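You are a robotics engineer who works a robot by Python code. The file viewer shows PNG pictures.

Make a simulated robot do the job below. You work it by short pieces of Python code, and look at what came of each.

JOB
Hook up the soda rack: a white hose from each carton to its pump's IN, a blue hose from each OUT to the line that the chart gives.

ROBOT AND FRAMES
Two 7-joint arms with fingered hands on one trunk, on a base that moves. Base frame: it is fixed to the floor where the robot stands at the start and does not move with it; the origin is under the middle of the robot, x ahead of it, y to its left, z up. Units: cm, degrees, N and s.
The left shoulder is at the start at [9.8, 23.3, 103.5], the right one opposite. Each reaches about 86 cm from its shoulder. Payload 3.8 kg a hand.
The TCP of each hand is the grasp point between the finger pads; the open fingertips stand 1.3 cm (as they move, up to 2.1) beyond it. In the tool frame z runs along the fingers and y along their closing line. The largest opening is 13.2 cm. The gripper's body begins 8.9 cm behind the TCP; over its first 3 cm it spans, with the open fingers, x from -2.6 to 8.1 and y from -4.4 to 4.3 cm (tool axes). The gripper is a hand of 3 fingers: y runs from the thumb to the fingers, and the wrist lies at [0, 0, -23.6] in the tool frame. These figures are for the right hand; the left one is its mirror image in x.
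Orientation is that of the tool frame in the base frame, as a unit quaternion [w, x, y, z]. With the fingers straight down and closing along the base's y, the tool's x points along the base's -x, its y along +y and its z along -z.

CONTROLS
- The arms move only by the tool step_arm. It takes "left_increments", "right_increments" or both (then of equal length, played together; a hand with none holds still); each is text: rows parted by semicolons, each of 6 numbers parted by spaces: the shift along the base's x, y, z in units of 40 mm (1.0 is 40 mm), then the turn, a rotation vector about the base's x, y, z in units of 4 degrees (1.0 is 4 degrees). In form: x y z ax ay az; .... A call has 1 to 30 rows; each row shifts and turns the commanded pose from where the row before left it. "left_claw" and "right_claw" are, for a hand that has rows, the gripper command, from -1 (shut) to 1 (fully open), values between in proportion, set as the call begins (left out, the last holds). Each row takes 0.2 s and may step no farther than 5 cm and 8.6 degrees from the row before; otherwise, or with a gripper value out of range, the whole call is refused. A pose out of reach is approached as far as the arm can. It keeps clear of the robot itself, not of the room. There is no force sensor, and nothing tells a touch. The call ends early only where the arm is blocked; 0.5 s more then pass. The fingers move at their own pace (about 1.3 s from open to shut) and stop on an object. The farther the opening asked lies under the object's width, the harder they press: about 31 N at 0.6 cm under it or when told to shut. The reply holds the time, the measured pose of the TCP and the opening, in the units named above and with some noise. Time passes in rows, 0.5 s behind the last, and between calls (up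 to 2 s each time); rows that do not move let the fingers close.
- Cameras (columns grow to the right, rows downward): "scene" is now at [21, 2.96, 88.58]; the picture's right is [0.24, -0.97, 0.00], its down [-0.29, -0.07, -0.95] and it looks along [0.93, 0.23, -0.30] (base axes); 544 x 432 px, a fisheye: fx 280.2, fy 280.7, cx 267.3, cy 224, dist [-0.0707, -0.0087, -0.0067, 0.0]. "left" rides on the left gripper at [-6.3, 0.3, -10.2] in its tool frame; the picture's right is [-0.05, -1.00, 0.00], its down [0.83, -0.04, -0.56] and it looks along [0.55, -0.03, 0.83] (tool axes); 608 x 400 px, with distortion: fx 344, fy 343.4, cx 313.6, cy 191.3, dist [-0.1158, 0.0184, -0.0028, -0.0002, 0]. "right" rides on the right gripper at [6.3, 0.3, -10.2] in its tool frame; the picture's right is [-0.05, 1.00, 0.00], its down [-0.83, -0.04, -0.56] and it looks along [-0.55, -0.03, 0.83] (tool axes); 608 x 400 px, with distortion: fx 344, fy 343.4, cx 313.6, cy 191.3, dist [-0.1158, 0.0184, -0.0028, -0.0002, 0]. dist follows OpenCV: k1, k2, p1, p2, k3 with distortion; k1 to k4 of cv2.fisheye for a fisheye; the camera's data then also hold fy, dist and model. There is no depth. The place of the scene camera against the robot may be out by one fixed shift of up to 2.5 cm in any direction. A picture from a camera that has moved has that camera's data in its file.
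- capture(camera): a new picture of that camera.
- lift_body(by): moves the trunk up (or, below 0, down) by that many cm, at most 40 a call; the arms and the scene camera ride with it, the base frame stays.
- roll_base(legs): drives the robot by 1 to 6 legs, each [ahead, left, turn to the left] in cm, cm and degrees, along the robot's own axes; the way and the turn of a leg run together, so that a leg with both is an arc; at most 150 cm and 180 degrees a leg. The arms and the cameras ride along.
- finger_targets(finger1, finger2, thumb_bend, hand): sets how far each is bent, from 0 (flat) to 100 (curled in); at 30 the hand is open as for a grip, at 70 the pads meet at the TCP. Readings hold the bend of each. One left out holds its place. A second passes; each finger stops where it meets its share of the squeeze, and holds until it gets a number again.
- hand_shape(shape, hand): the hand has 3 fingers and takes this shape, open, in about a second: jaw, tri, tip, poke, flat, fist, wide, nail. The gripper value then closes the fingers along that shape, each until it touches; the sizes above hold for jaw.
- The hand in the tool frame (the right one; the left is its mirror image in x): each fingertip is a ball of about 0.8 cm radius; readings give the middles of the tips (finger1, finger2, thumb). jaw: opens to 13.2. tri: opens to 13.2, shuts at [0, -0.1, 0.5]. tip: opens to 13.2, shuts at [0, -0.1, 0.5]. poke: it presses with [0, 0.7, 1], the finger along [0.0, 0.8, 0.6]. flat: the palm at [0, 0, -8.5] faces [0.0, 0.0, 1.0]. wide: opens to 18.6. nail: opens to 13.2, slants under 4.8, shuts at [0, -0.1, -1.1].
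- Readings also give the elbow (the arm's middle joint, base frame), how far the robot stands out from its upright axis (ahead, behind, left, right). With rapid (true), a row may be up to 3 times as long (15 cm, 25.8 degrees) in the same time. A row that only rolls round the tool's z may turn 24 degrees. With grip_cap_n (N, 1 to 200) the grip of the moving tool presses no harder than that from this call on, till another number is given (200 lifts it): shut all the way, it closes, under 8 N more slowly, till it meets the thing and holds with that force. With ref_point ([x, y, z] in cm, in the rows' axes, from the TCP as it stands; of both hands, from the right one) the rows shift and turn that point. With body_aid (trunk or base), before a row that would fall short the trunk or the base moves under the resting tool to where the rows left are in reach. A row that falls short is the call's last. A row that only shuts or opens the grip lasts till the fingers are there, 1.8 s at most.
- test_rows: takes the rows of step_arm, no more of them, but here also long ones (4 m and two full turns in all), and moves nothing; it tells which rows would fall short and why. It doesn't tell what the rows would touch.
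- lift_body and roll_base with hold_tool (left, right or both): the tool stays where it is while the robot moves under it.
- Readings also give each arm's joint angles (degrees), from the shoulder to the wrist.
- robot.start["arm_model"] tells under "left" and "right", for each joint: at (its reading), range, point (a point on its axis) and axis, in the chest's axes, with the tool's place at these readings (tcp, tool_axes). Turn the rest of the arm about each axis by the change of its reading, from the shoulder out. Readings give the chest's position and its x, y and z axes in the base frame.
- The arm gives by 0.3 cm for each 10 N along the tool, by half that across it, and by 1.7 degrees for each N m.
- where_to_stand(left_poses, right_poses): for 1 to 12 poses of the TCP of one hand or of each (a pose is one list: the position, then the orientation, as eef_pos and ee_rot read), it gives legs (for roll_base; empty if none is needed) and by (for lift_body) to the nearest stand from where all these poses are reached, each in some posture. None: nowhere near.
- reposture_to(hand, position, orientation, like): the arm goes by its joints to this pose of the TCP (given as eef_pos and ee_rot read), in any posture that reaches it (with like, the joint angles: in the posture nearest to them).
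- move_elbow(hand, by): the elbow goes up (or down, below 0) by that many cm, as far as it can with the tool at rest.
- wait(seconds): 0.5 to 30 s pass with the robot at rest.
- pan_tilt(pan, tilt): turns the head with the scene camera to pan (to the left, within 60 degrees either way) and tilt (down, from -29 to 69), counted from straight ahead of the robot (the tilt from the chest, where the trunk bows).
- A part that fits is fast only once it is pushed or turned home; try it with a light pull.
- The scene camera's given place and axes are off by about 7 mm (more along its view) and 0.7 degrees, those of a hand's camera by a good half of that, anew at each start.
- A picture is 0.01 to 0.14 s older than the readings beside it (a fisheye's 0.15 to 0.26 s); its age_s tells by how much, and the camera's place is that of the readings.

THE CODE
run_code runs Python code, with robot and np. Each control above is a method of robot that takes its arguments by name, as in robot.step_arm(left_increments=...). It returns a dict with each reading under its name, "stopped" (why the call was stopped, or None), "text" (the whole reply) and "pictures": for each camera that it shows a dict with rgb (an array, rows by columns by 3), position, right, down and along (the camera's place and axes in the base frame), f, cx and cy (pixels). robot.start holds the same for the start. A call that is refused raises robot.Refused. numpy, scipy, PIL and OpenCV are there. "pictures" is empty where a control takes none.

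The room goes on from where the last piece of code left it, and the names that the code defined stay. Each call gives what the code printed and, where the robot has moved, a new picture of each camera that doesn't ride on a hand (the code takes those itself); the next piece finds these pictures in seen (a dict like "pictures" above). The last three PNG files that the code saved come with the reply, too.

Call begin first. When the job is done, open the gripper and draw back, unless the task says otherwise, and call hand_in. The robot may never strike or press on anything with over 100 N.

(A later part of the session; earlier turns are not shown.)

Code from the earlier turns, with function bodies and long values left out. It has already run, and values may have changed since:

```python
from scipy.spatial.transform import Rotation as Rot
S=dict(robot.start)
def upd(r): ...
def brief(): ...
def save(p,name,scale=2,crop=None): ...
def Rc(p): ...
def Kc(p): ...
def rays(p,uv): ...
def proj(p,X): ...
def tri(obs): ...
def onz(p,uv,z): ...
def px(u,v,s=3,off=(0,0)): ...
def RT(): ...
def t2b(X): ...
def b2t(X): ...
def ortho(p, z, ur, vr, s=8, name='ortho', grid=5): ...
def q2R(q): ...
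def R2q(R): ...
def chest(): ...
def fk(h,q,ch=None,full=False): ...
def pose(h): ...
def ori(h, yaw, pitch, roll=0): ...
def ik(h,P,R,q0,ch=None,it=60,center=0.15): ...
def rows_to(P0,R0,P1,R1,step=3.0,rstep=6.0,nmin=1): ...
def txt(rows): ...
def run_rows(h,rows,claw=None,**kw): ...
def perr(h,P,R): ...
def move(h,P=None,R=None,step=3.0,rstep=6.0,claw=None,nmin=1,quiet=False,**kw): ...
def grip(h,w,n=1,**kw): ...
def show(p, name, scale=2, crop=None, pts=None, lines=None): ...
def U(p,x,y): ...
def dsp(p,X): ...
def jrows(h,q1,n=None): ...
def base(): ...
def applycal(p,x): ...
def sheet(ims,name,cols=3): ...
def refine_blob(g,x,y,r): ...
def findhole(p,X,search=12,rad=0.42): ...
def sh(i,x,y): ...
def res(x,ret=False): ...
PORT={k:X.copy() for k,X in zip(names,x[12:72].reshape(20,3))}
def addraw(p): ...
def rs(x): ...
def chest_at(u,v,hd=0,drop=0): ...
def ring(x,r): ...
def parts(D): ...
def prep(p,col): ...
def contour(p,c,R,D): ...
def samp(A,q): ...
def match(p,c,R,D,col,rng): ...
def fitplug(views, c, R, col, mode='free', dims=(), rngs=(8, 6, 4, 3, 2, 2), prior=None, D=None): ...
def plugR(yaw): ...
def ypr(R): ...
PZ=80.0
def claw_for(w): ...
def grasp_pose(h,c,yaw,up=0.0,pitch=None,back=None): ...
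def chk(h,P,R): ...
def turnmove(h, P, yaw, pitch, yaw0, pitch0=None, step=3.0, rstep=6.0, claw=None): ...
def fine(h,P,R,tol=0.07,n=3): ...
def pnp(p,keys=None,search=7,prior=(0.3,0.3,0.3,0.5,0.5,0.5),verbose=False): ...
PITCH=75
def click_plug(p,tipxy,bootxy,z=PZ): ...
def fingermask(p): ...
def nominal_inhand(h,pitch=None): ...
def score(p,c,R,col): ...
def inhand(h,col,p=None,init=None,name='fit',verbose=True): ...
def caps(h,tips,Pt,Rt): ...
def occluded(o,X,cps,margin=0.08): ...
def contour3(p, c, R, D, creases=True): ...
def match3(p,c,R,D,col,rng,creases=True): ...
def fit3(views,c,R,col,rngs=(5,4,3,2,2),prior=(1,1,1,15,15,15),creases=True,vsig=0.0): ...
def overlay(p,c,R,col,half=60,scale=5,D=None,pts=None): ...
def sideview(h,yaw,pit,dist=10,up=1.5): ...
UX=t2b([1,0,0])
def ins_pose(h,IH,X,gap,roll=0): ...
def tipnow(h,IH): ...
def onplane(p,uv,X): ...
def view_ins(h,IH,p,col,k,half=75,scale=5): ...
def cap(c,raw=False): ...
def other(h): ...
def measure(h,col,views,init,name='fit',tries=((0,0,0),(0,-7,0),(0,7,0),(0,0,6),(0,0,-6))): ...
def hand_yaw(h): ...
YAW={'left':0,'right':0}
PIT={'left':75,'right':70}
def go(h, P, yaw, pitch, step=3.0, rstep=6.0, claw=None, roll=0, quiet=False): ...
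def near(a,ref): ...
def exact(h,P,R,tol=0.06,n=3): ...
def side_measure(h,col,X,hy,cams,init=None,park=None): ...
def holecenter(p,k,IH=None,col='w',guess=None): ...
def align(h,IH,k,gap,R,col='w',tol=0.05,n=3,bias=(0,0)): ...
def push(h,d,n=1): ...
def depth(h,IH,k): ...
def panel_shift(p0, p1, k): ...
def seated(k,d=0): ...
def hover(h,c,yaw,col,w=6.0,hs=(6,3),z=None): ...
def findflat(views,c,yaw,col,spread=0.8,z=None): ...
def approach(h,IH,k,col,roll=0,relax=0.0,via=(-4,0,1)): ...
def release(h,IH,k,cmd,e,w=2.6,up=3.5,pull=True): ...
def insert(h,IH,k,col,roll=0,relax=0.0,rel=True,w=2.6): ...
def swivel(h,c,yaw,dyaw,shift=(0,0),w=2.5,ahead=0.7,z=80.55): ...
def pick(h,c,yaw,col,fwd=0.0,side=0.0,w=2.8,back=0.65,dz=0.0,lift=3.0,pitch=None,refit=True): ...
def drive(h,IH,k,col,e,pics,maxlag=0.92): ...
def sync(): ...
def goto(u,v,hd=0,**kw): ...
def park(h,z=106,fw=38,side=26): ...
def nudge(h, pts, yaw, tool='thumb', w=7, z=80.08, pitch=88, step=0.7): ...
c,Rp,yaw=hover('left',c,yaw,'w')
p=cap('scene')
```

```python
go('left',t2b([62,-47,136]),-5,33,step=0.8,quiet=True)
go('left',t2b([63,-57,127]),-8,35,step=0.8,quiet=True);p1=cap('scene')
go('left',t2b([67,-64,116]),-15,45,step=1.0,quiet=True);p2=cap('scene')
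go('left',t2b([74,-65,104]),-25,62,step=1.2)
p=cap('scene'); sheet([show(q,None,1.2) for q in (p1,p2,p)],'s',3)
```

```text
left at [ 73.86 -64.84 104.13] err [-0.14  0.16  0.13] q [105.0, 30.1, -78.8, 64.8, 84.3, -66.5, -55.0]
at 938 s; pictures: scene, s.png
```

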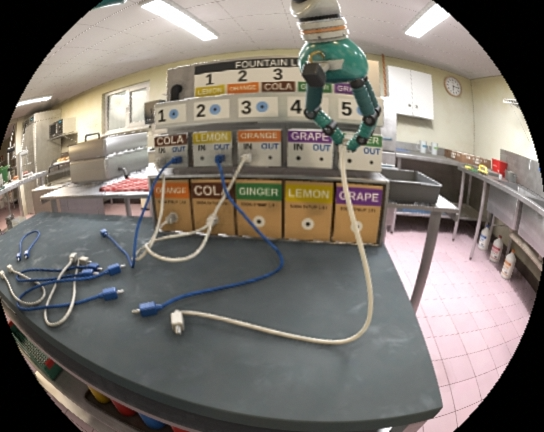

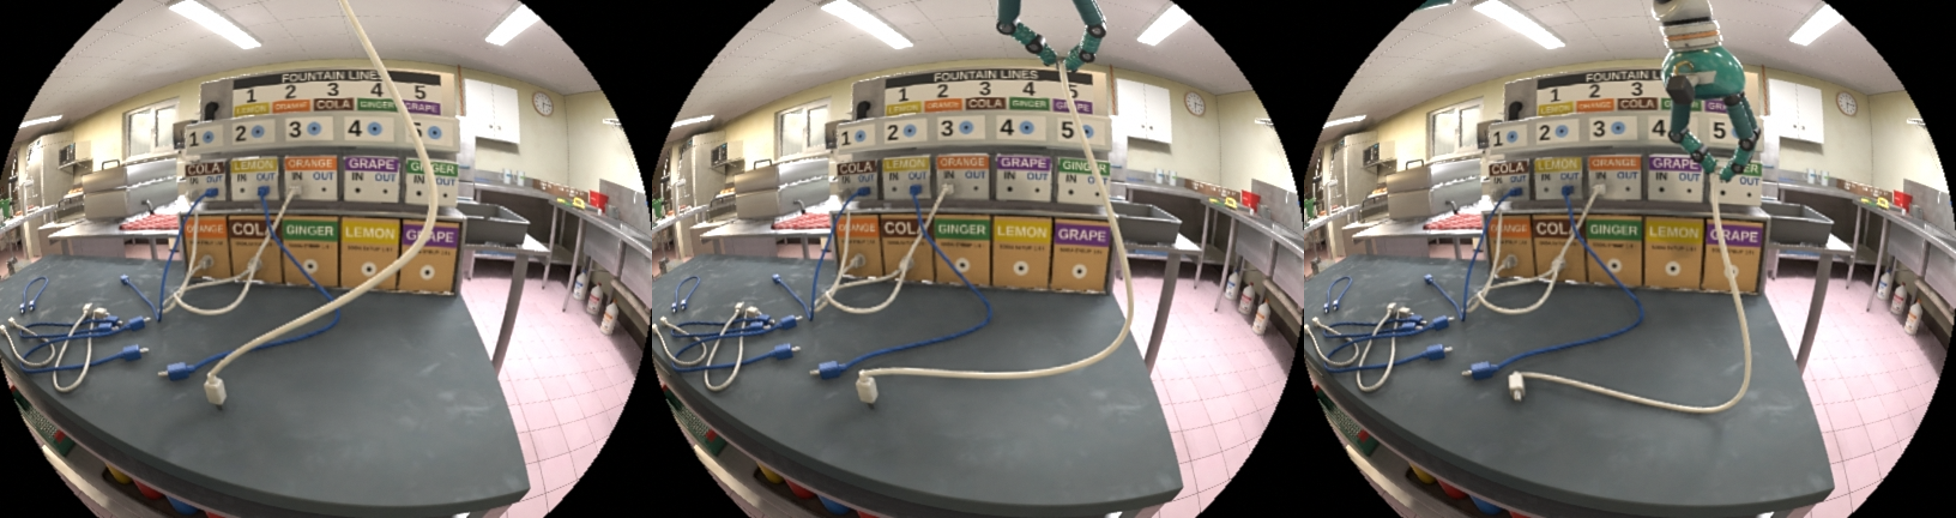

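```python
goto(19.3,-72,-22,hold_tool='left')
go('left',t2b([80,-74,112]),-30,58,step=1.0,quiet=True);upd(robot.pan_tilt(pan=35,tilt=25));p1=cap('scene')
IH,views=side_measure('left','w',(78,-65,98),-30,[(64,50,10,2),(72,62,9,3)])
show(p1,'s',1.5)
```

```text
base [ 19.18 -71.97 -21.6 ] None
  sc 0.75 c [ 0.68 -0.1   0.83] tip [ 3.4  -0.39  1.42] ypr [ 6.01 -2.73  6.65] off 0.08
  sc 0.75 c [ 0.68 -0.1   0.84] tip [ 3.4  -0.39  1.42] ypr [ 5.97 -3.1   6.48] off 0.09
  sc 0.73 c [ 0.7  -0.26  0.85] tip [ 3.36 -0.8   1.53] ypr [11.09 -0.79 13.74] off 0.06
at 959 s; pictures: scene, fit.png, s.png
```

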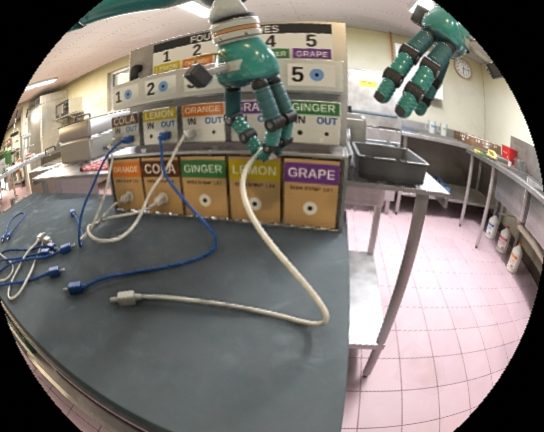

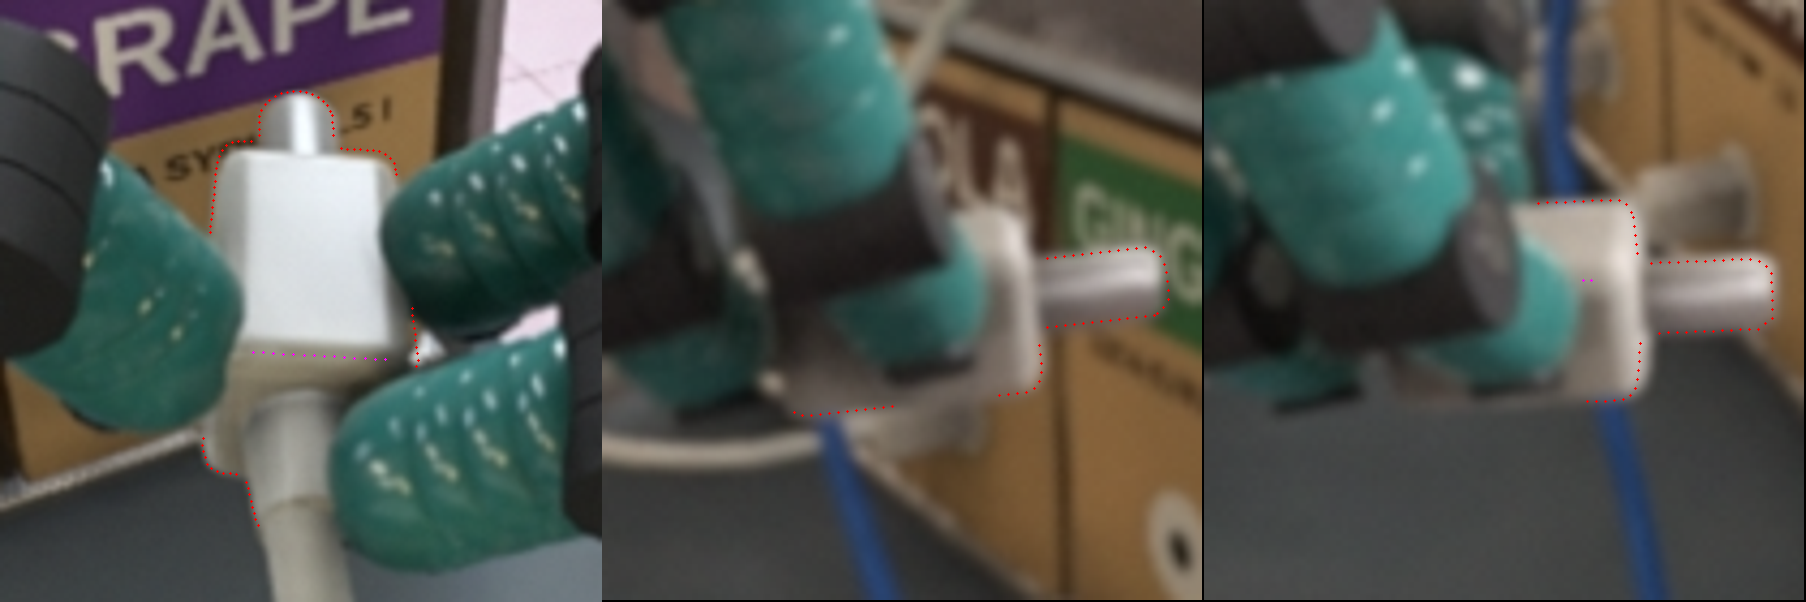

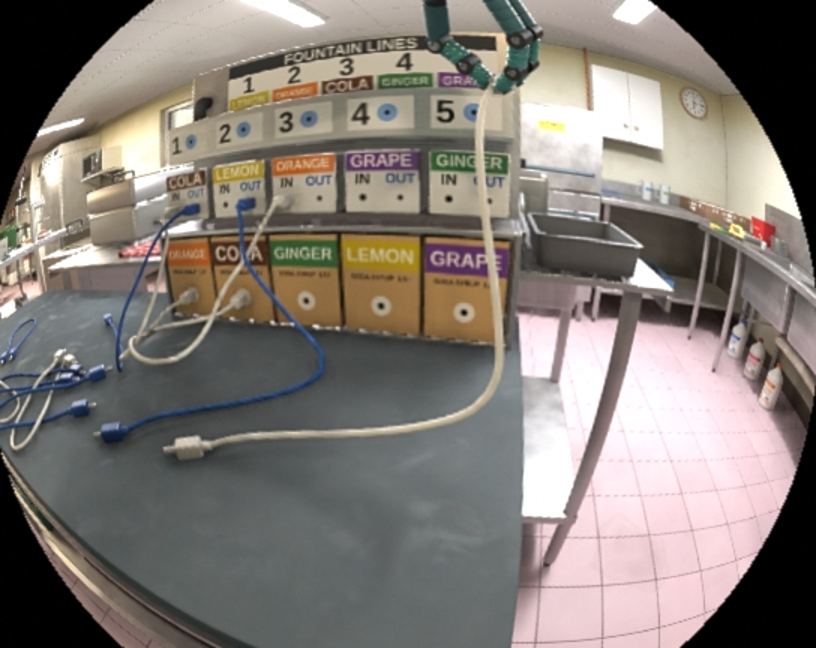

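```python
park('right')
go('left',t2b([80,-61,90]),-10,PITCH,step=1.5,quiet=True)
P,R=ins_pose('left',IH,PORT['C4'],1.3,0);print(b2t(P),chk('left',P,R),chk('left',P+3.3*UX,R))
ok,cmd,e=insert('left',IH,'C4','w');print(ok,cmd,e)
```

```text
[ 88.37 -59.15  84.54] (array([ 78.,  63., -81.,  71.,  85., -63., -47.]), 0.0, 52) (array([ 79.,  57., -79.,  58.,  88., -64., -55.]), 0.0, 51)
  gap 1.29  dv 0.12 dz 0.05 | hole off [-0.11 -0.01] r 0.46 con 120 n 38
  gap 1.31  dv 0.01 dz 0.06 | hole off [ 0.02 -0.11] r 0.46 con 120 n 37
  gap 0.55  dv -0.01 dz -0.11 | hole off [ 0.04 -0.08] r 0.45 con 108 n 28
  gap 0.55  dv 0.00 dz 0.12 | hole off [-0.07  0.01] r 0.46 con 104 n 20
  gap 0.58  dv 0.01 dz 0.03 | hole off [-0.09 -0.16] r 0.46 con 102 n 24
  cmd 0.10 [ 0.11  0.02 -0.11]
  cmd 0.50 [ 0.37 -0.07 -0.13]
  cmd 0.80 [ 0.56 -0.03 -0.02]
  cmd 1.10 [ 0.69 -0.05 -0.07]
  cmd 1.40 [ 0.74 -0.08 -0.12]
  cmd 1.70 [ 0.96 -0.07  0.1 ]
  cmd 1.92 [ 1.36  0.02 -0.02]
  cmd 2.22 [ 1.32 -0.08 -0.03]
  after light pull [ 1.25 -0.05  0.04]
True 2.2205364011978 [ 1.32 -0.08 -0.03]
at 978 s; pictures: scene, ins.png
```

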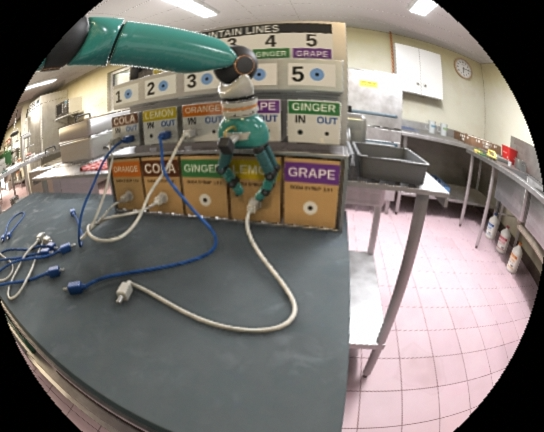

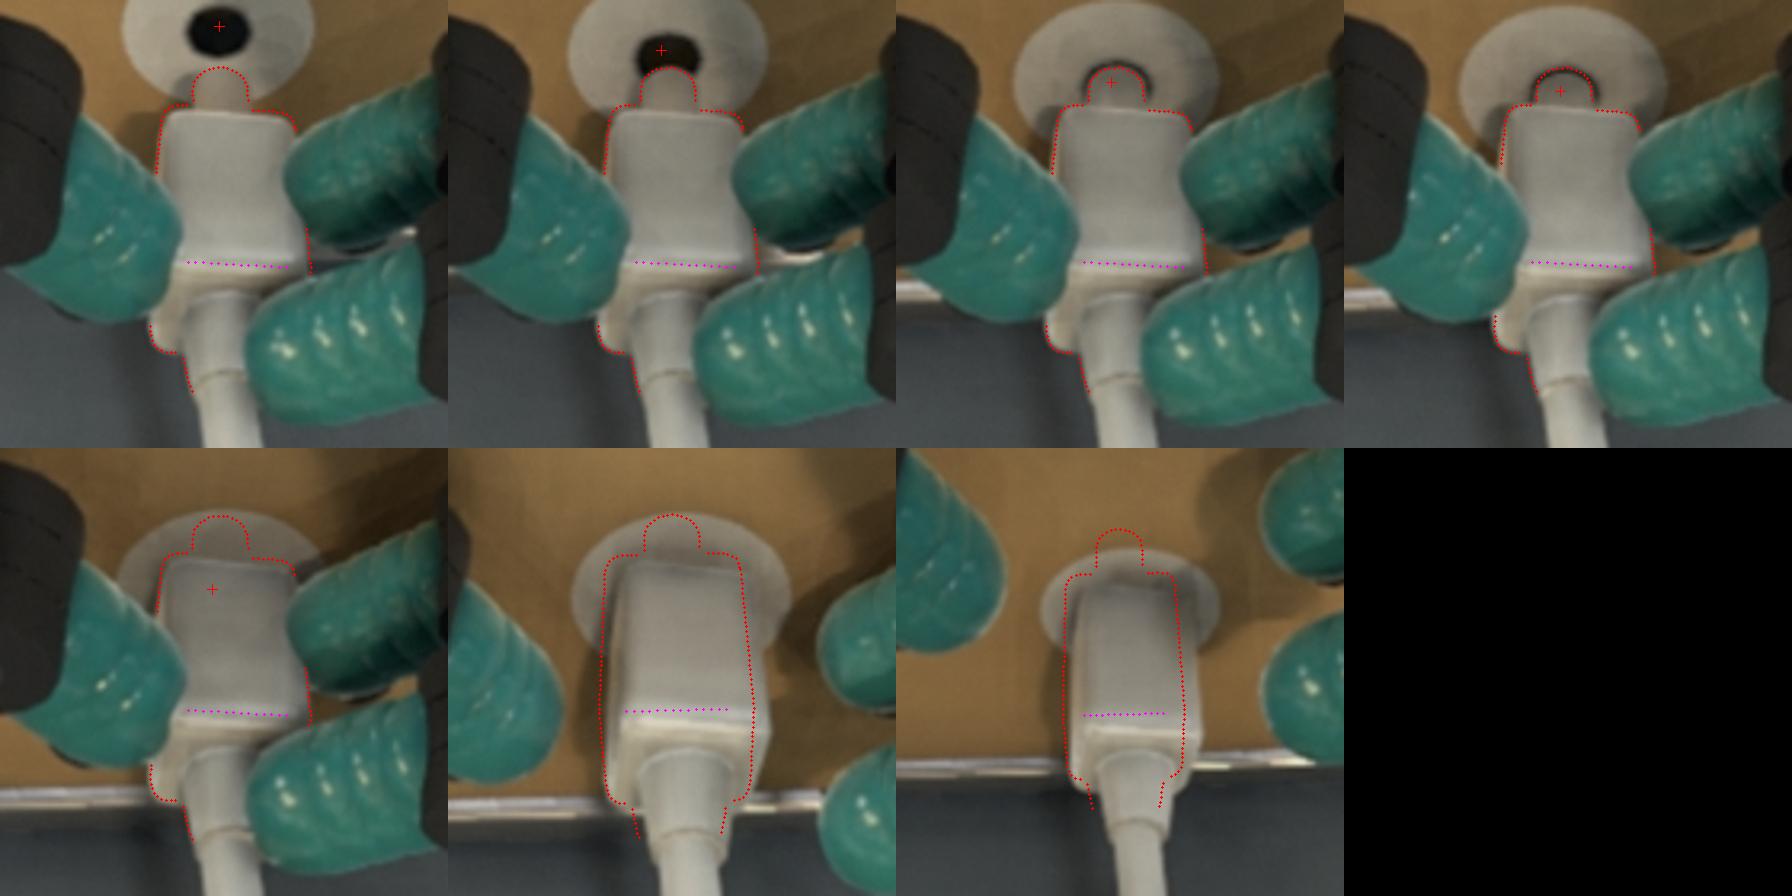

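```python
go('left',t2b([76,-52,98]),0,PITCH,step=2,quiet=True)
go('left',t2b([58,-46,92]),0,PITCH,claw=1,quiet=True)
goto(18,-68,0,hold_tool='left')
pl=cap('left');show(pl,'l',2)
for X,y,pt in [((86,-69,88),70,50),((85,-69,88),65,45),((84,-69,88),60,45)]:
    print(chk('right',t2b(X),ori('right',y,pt)))
```

```text
base [ 19.18 -71.97 -21.6 ] None
(array([  92.,  -15.,  -55.,    2.,  105.,  -59., -163.]), 9.21, 0)
(array([  91.,  -14.,  -53.,    4.,  106.,  -54., -161.]), 6.34, 2)
(array([  91.,  -14.,  -52.,    4.,  104.,  -51., -157.]), 3.81, 2)
at 986 s; pictures: scene, l.png
```

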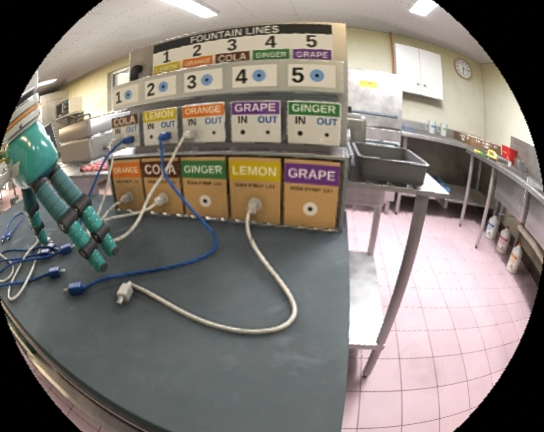

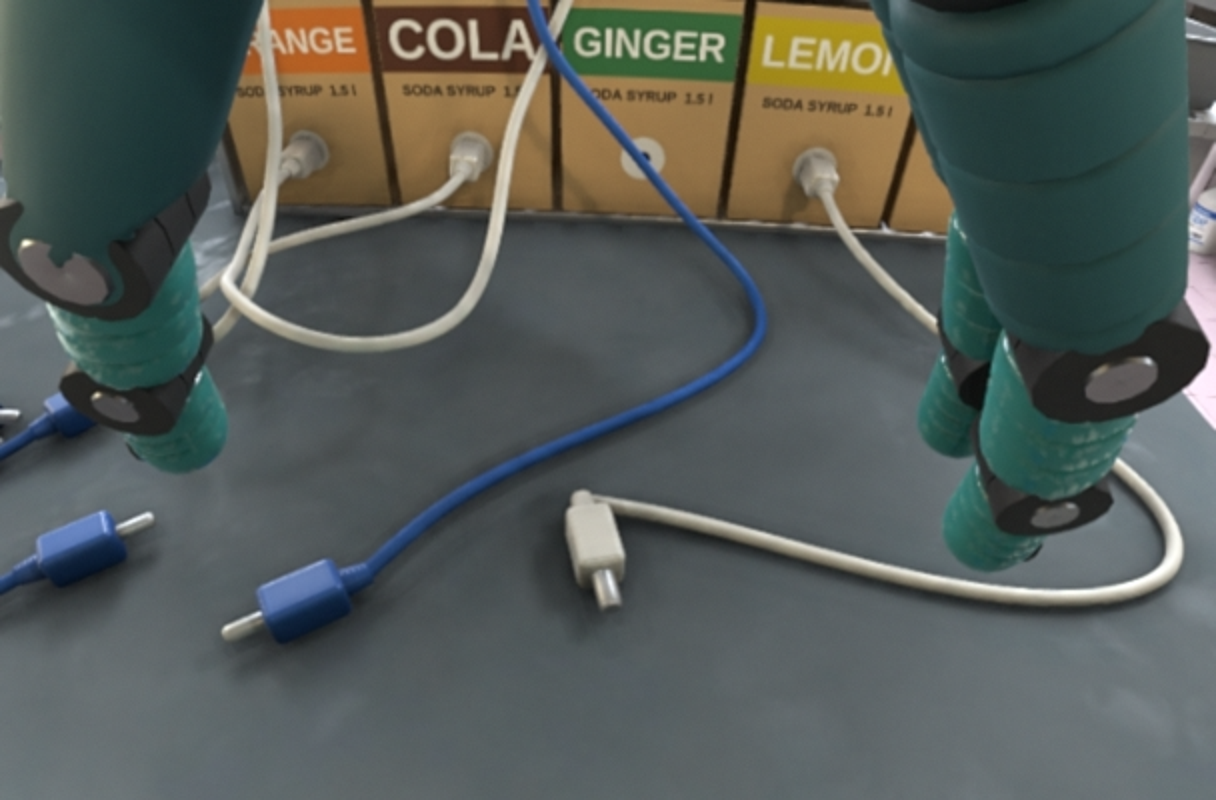

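```python
print(S['text'][-900:] if 'text' in S else S.keys())
ortho(pl,79.6,(47,95),(-80,-25),14,'o')
```

```text
, 13.69, 104.45]
left_ee_rot: [0.0, 0.0, 1.0, 0.0]
left_gripper_width: 13.2
left_shape: jaw
left_bend: [30.0, 30.0, 30.0]
left_fingertips: [[-1.23, 7.4, 0.48], [1.21, 7.41, 0.54], [0.05, -7.46, 0.41]]
left_joint angles: [131.8, 62.4, -56.8, 97.9, -66.8, 115.2, -16.7]
left_elbow: [36.05, 38.27, 114.22]
right_eef_pos: [38.86, -20.41, 101.55]
right_ee_rot: [0.0, 0.0, 1.0, 0.0]
right_gripper_width: 13.19
right_shape: jaw
right_bend: [30.0, 30.0, 30.0]
right_fingertips: [[1.2, 7.42, 0.51], [-1.17, 7.32, 0.42], [-0.02, -7.54, 0.38]]
right_joint angles: [119.6, 77.0, -43.0, 119.0, 120.6, -115.2, -10.3]
right_elbow: [31.53, -46.07, 111.12]
trunk travel left (down, up): [-32.5, 15.7]
robot x, y, heading: [-0.04, 0.1, 0.2]
stands out: [55.3, 28.3, 45.6, 53.1]
chest position: [5.05, 0.03, 102.58]
chest axes: [[0.8578, 0.0, -0.514], [0.0, 1.0, 0.0], [0.514, 0.0, 0.8578]]
head pan, tilt: [13.7, 17.3]
at 986 s; pictures: o.png
```

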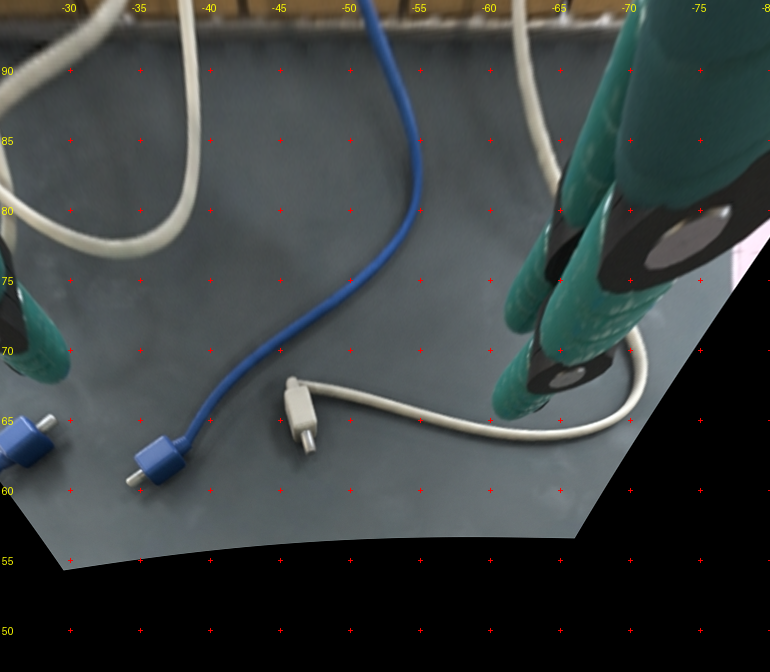

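```python
park('left');goto(18,-62,5);print(base())
for X,y,pt in [((86,-69,88),70,50),((85,-69,88),65,45)]:
    print(chk('right',t2b(X),ori('right',y,pt)))
go('right',t2b([80,-71,94]),60,50,claw=1,quiet=True)
go('right',t2b([86,-69,88]),70,50,quiet=True);upd(robot.wait(seconds=0.5))
pr=cap('right');a=overlay(pr,*seated('C4'),'w',60,6)
go('right',t2b([72,-68,95]),0,80,quiet=True)
go('right',t2b([68,-63,88]),-20,85,quiet=True);p2=cap('right')
sheet([a,show(p2,None,1.8)],'c4',2)
```

```text
base [ 17.89 -61.86   5.1 ] None
[ 17.89 -61.86   5.1 ]
(array([  73.,   38.,  -54.,   49.,  102.,  -58., -143.]), 0.0, 29)
(array([  68.,   44.,  -55.,   61.,  102.,  -49., -135.]), 0.0, 37)
at 1000 s; pictures: scene
```

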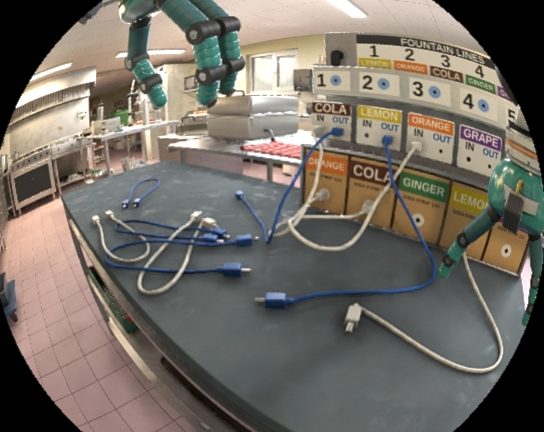

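```python
print(a.size)
sheet([a,show(p2,None,1.8)],'chk',2)
import os;print([f for f in os.listdir('.') if f.endswith('png')])
```

```text
(720, 720)
['l1.png', 'a1.png', 'chk.png', 'r_jaw.png', 's0.png', 'w2.png', 'a3.png', 'a2.png', 'fit.png', 'l2.png', 'ortho.png', 'a.png', 'c4.png', 'r_tip.png', 's.png', 'scene.png', 'sheet.png', 'sw.png', 's1.png', 'pick.png', 'l0.png', 'l.png', 's.png.png', 'a2z.png', 'nudge.png', 'a1z.png', 'left.png', 'w0.png', 'g2.png', 'ins.png', 'g1.png', 'o.png', 'b1.png', 'w1.png', 'right.png']
at 1000 s; pictures: none, as the robot has not moved
```

View chk.png

```text
The path chk.png is not an absolute path, it should start with `/`. Maybe you meant /chk.png?
```

```python
print(os.getcwd(),os.path.getsize('chk.png'))
a.save('a.png');show(p2,'l',1.8)
```

```text
/workdir/runs/start0 769944
at 1000 s; pictures: a.png, l.png
```

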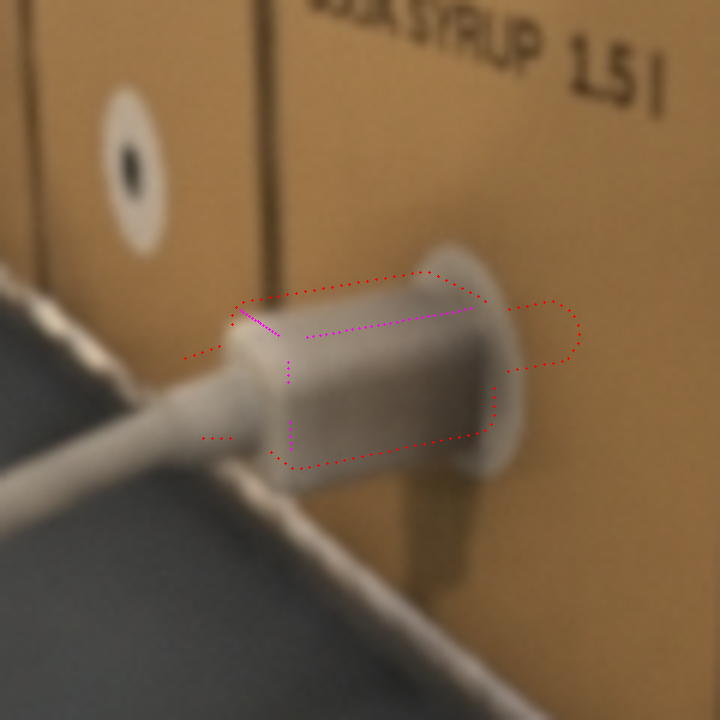

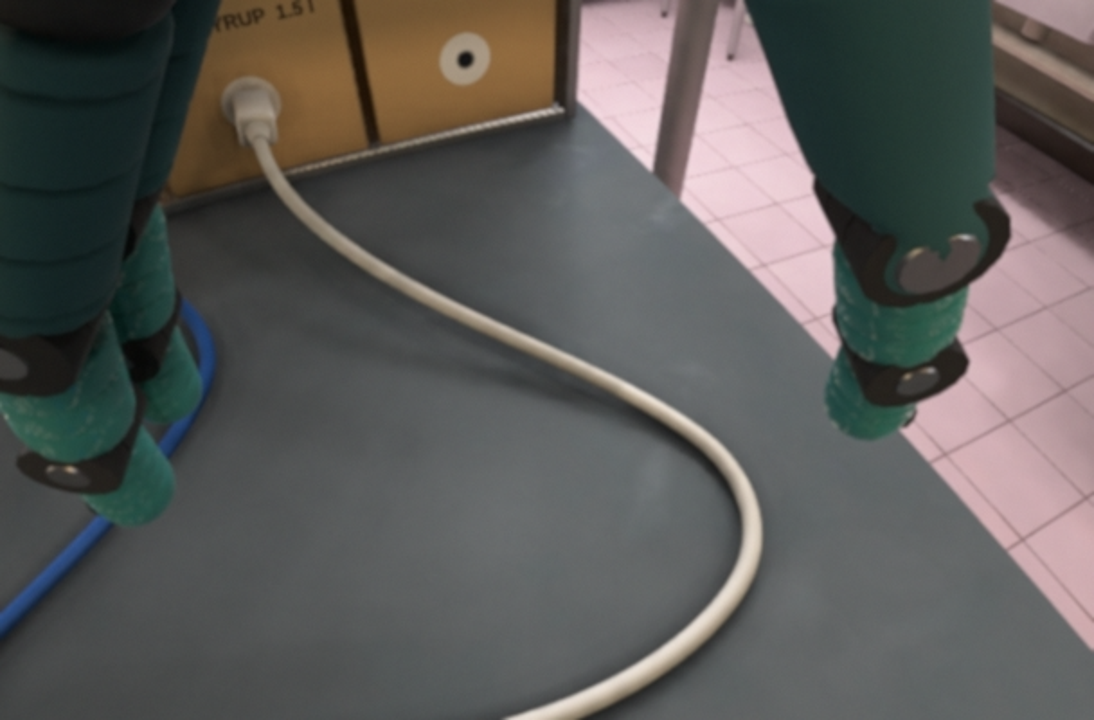

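```python
print(b2t(onz(p2,U(p2,752,540),79.5)[0]))
nudge('right',[(68,-67),(66.5,-74)],-20,w=7)
go('right',t2b([66,-68,95]),0,80,quiet=True)
upd(robot.pan_tilt(pan=0,tilt=30));p=cap('scene');ortho(p,79.8,(47,95),(-80,-25),14,'o')
```

```text
[ 66.11 -70.02  79.5 ]
at 1011 s; pictures: scene, nudge.png, o.png
```

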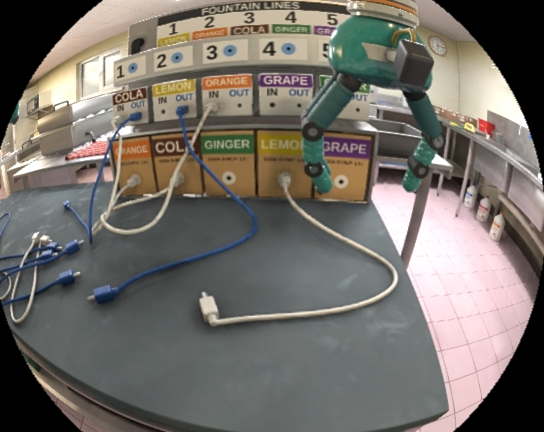

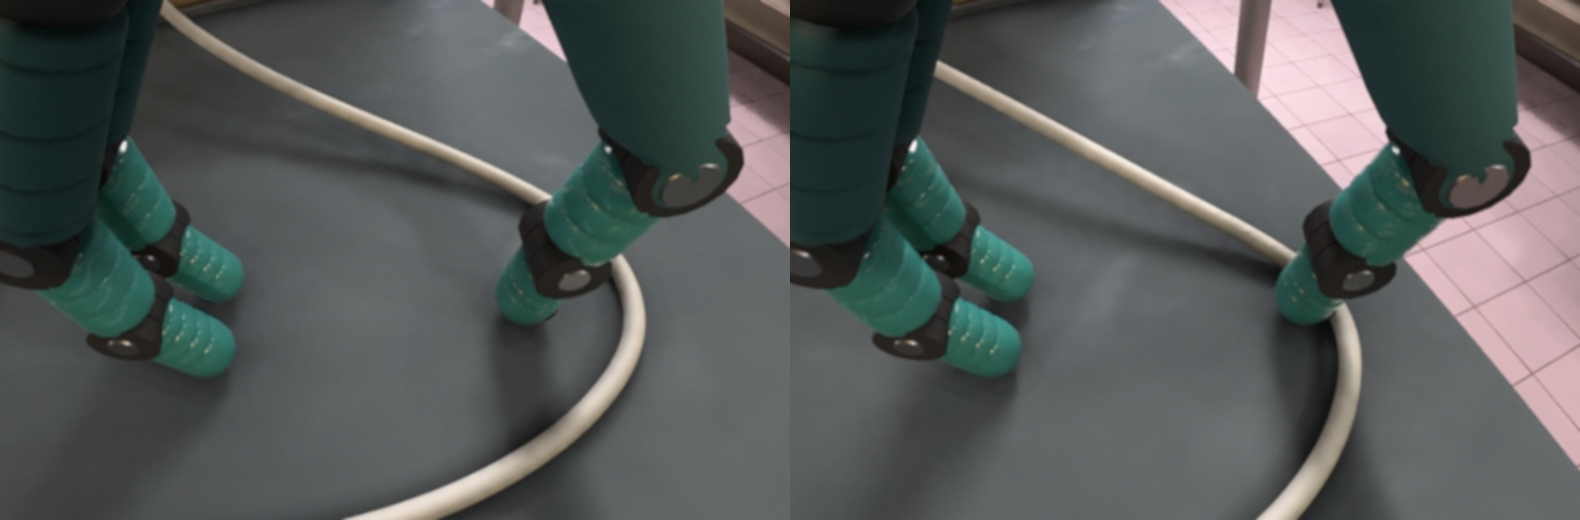

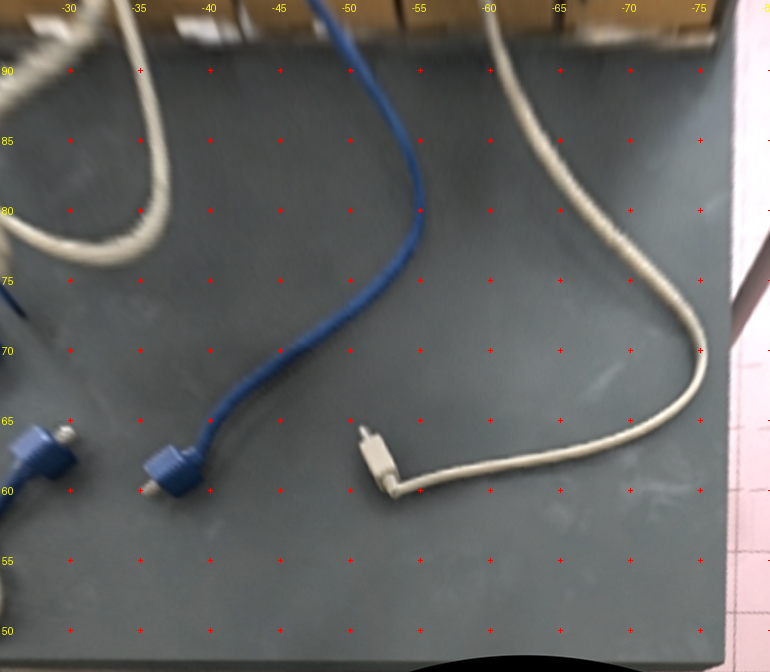

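```python
c=t2b([62.5,-52,PZ]);yaw=27
for up in (6,3,0): print(chk('right',*grasp_pose('right',c,yaw,up)))
goto(14,-50,10)
c,Rp,yaw=hover('right',c,yaw,'w');print(b2t(c),yaw)
```

```text
(array([ 92.,  27., -85.,  97.,  70., -72., -19.]), 0.0, 43)
(array([ 89.,  25., -86.,  95.,  67., -71., -19.]), 0.0, 44)
(array([ 86.,  23., -88.,  92.,  63., -69., -19.]), 0.0, 46)
base [ 14.63 -50.63  10.  ] None
  view [ 62.62 -51.96  80.  ] [27.2   0.03  0.04] sc 0.84
  view [ 62.24 -51.95  80.  ] [27.07  0.05 -0.83] sc 0.81
q [81.7, 49.9, -84.5, 108.7, 65.1, -67.1, -25.1]
[ 62.43 -51.96  80.  ] 27.133167442958495
at 1016 s; pictures: scene, fit.png
```

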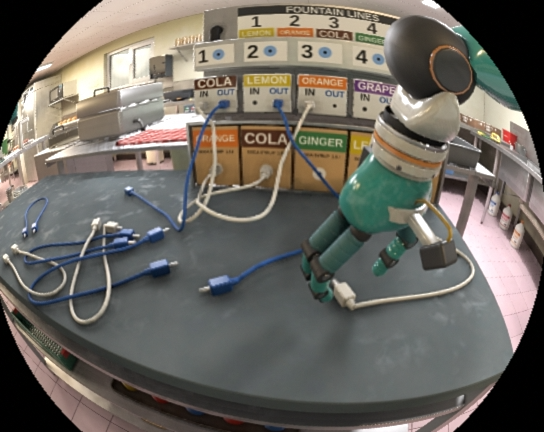

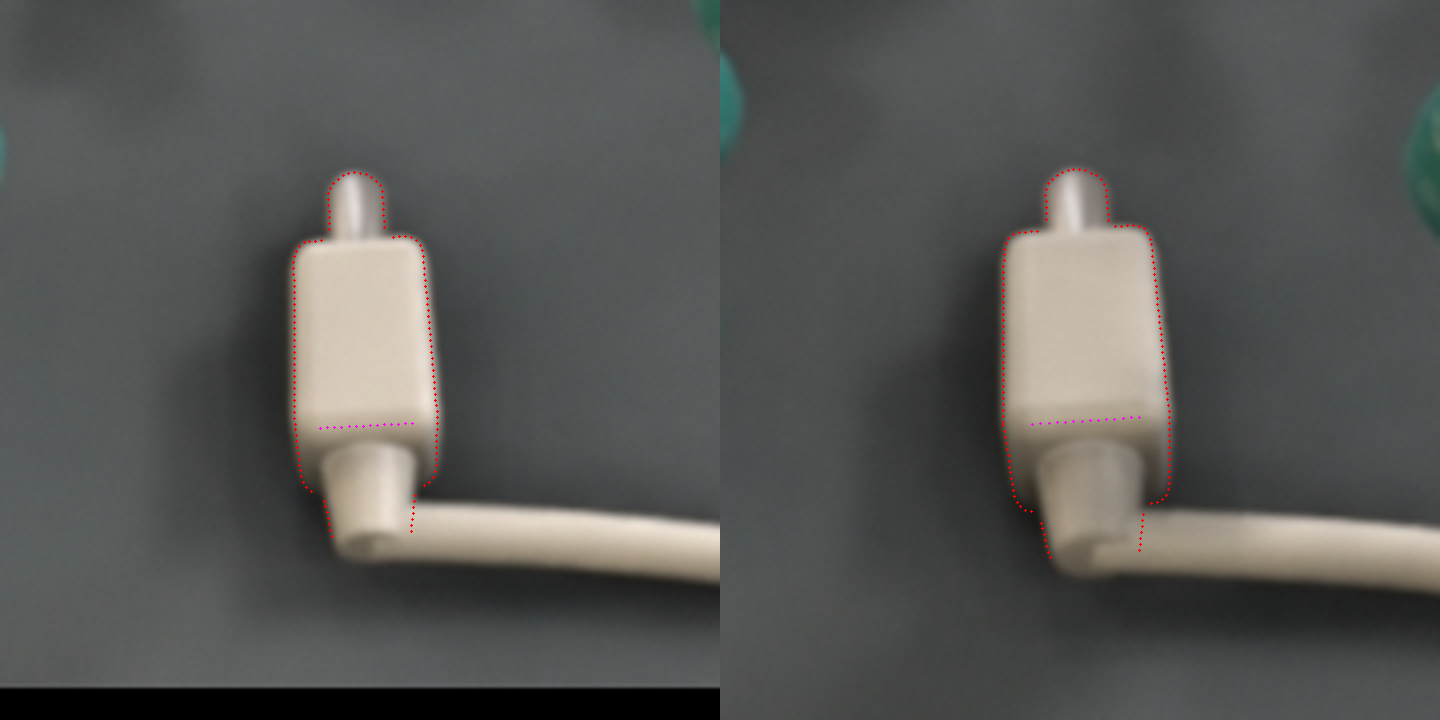

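```python
vs=pick('right',c,yaw,'w',fwd=0.6)
```

```text
view [ 62.31 -51.94  79.98] [27.27  0.05 -0.47] sc 0.83
  correction (fwd,left,up) [-0.01  0.02 -0.06] yaw 0.1
closed [[1.27, 1.17, 0.38], [-1.23, 1.34, 0.5], [0.0, -1.27, 0.29]] 1.22
at 1023 s; pictures: scene, pick.png
```

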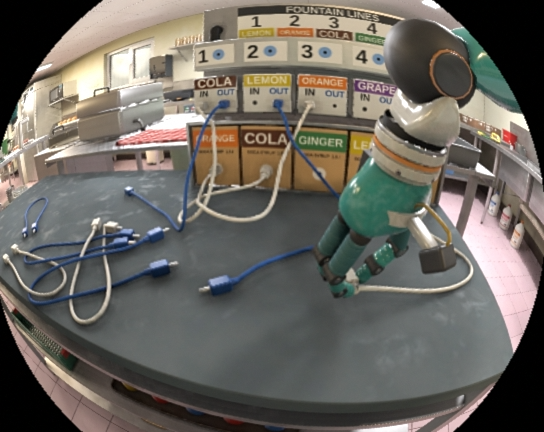

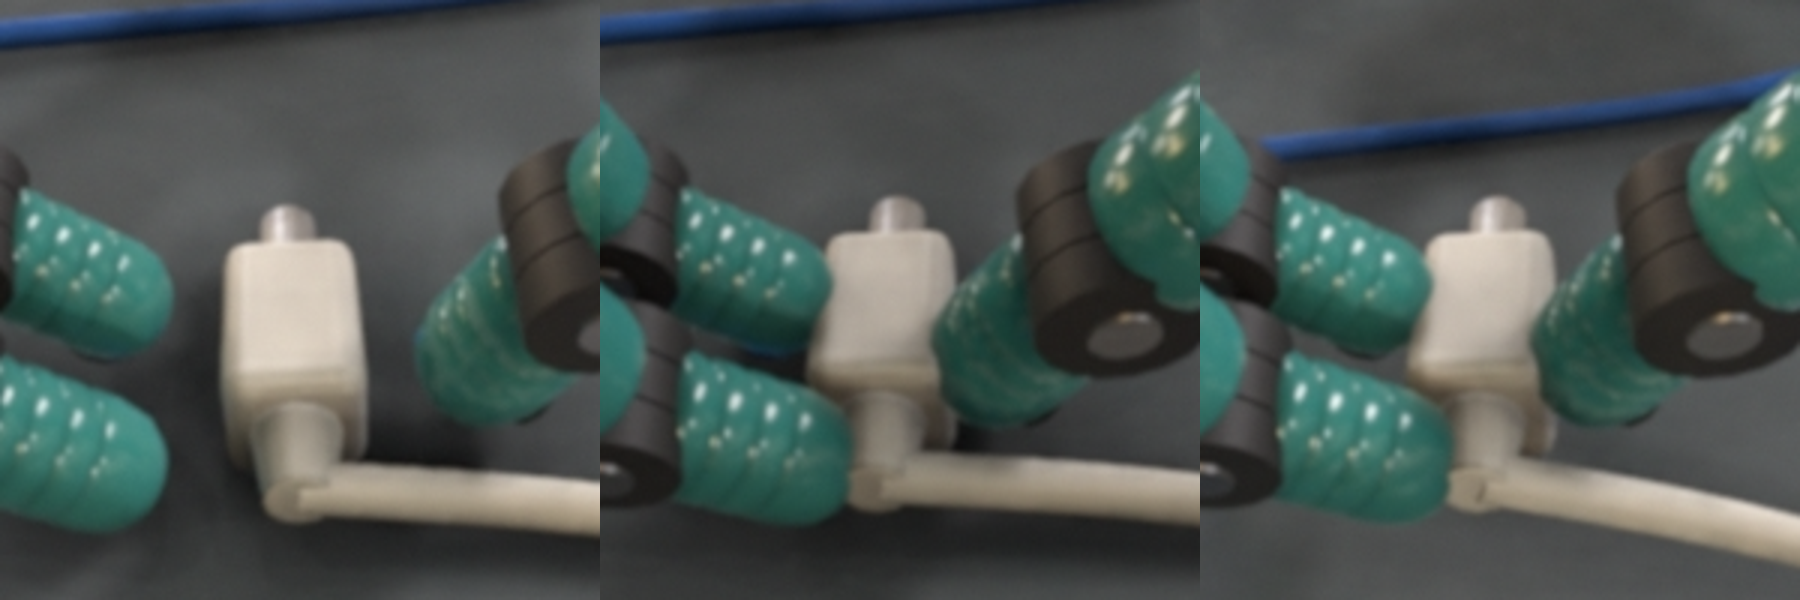

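```python
go('right',t2b([68,-50,93]),27,PITCH,step=1.5,quiet=True)
go('right',t2b([74,-46,102]),27,PITCH,step=1.5,quiet=True)
goto(19.3,-33,22,hold_tool='right');print(base(),b2t(pose('right')[0]))
assert abs(base()[2]-22)<2
IH,views=side_measure('right','w',(77,-41,102),30,[(-64,50,10,2),(-72,62,9,3)])
```

```text
base [ 18.94 -32.6   21.9 ] None
[ 18.94 -32.6   21.9 ] [ 73.9  -46.25 101.81]
reach [ -66.  147.   86.   87.  126.  -37. -115.] 42.9 0
left at [ 56.55  -8.37 106.72] err [-13.98  15.43  -0.83] q [-66.9, 146.9, 90.3, 116.1, 93.9, -54.8, -54.9]
Traceback (most recent call last):
  File "code126", line 5, in <module>
    IH,views=side_measure('right','w',(77,-41,102),30,[(-64,50,10,2),(-72,62,9,3)])
             ~~~~~~~~~~~~^^^^^^^^^^^^^^^^^^^^^^^^^^^^^^^^^^^^^^^^^^^^^^^^^^^^^^^^^^
  File "code57", line 10, in side_measure
    if i==0: go(o,P-8*plugR(yaw)[:,0]+[0,0,3],yaw,pit,claw=1,quiet=True)
             ~~^^^^^^^^^^^^^^^^^^^^^^^^^^^^^^^^^^^^^^^^^^^^^^^^^^^^^^^^^
  File "code55", line 15, in go
    if bad: raise RuntimeError('fell short')
            ^^^^^^^^^^^^^^^^^^^^^^^^^^^^^^^^
RuntimeError: fell short
at 1037 s; pictures: scene
```

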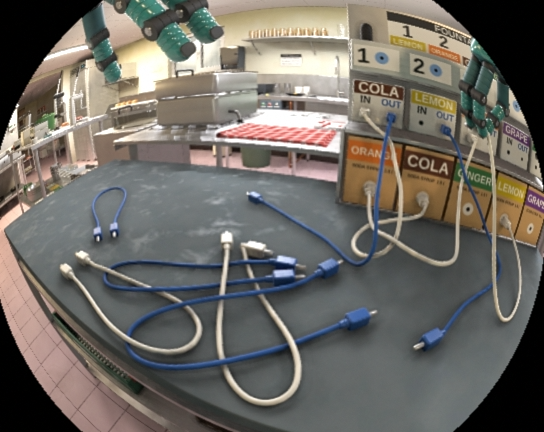

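```python
b=base();a_=np.radians(b[2])
X=[b[0]+44*np.cos(a_)-27*np.sin(a_),b[1]+44*np.sin(a_)+27*np.cos(a_),108];print(X)
P=t2b(X);R=ori('left',10,65)
q,e,m=ik('left',P,R,[100,60,-75,110,85,-85,-20],center=0.05);print(np.round(q),e,m)
q2,e,m=ik('left',P,R,S['left_joint angles'],center=0.05);print(np.round(q2),e,m)
print(S['left_joint angles'],b2t(np.array(S['left_elbow'])))
print([ (j['range']) for j in robot.start['arm_model']['left']['joints']] if 'joints' in robot.start['arm_model']['left'] else robot.start['arm_model']['left'])
```

```text
[np.float64(49.677750209578946), np.float64(8.854574004139273), 108]
[ 93.  93. -68. 126.  91. -72. -44.] 3.9996445432147384e-14 17.692354434164926
[-38. 129.  56. 118. 102. -57. -49.] 3.632372649148906e-14 18.042773231707343
[-66.9, 146.9, 90.3, 116.1, 93.9, -54.8, -54.9] [ 23.47  15.43 131.02]
{'at': [131.85, 62.43, -56.8, 97.85, -66.78, 115.16, -16.71], 'range': [[-66.0, 170.0], [-23.0, 147.0], [-147.0, 147.0], [2.0, 144.0], [-164.0, 164.0], [-115.0, 115.0], [-172.0, 172.0]], 'point': [[2.0, 17.39, 0.0], [3.52, 23.29, 3.25], [8.59, 28.5, 9.62], [20.66, 38.31, 26.24], [22.27, 31.32, 33.16], [22.37, 13.77, 43.25], [25.2, 13.77, 38.53]], 'axis': [[0.0, -0.9553, -0.2955], [-0.6671, -0.2201, 0.7117], [-0.5245, -0.5395, -0.6586], [0.8479, -0.2609, -0.4616], [-0.0048, 0.8668, -0.4987], [0.8215, 0.2878, 0.4923], [-0.5141, 0.0001, 0.8578]], 'slides': [False, False, False, False, False, False, False], 'tcp': [34.52, 13.77, 22.98], 'tool_axes': [[-0.8578, -0.0003, -0.5141], [-0.0002, 1.0, -0.0002], [0.5141, -0.0001, -0.8578]]}
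at 1037 s; pictures: none, as the robot has not moved
```

```python
def repost(h,X,yaw,pit,like=(95,65,-72,105,88,-75,-40)):
    P=t2b(X);R=ori(h,yaw,pit);q,e,m=ik(h,P,R,list(like),center=0.05);print('target',np.round(q),round(e,2),round(m))
    x,y,z,w=Rot.from_matrix(R).as_quat()
    r=upd(robot.reposture_to(hand=h,position=[float(v) for v in P],orientation=[float(w),float(x),float(y),float(z)],like=[float(v) for v in q]))
    YAW[h]=yaw;PIT[h]=pit;print(r['stopped'],b2t(pose(h)[0]),S[h+'_joint angles'])
try: repost('left',(58,2,110),-10,60)
except robot.Refused as ex: print('refused',ex)
print(b2t(pose('right')[0]),S['right_gripper_width'])
```

```text
target [ 94.  78. -66. 116.  92. -69. -59.] 0.0 28
None [ 58.02   1.89 110.04] [92.3, 77.6, -62.8, 116.5, 90.9, -70.3, -58.5]
[ 77.02 -40.88 102.05] 1.22
at 1043 s; pictures: scene
```

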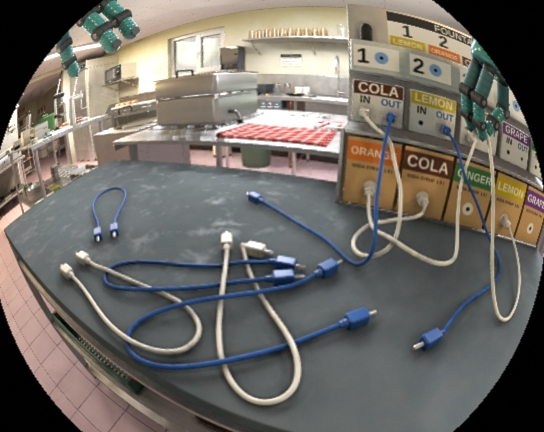

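```python
def park(h,z=107,fw=46,side=24):
    b=base();a=np.radians(b[2]);s=1 if h=='left' else -1
    X=[b[0]+fw*np.cos(a)-s*side*np.sin(a),b[1]+fw*np.sin(a)+s*side*np.cos(a),z]
    go(h,t2b(X),b[2],65,claw=0,quiet=True)
    q=S[h+'_joint angles']
    if q[0]<40 or q[2]>-10: print('POSTURE',h,q)
IH,views=side_measure('right','w',(77,-41,102),30,[(-64,50,10,2),(-72,62,9,3)])
```

```text
sc 0.74 c [-0.79  0.08  1.08] tip [-3.49 -0.19  1.75] ypr [-5.47 -1.   -5.47] off 0.07
  sc 0.74 c [-0.77  0.08  1.1 ] tip [-3.49 -0.17  1.71] ypr [-5.2  -2.18 -5.21] off 0.08
  sc 0.73 c [-0.77  0.08  1.1 ] tip [-3.48 -0.19  1.71] ypr [-5.55 -2.27 -5.33] off 0.09
at 1050 s; pictures: scene, fit.png
```

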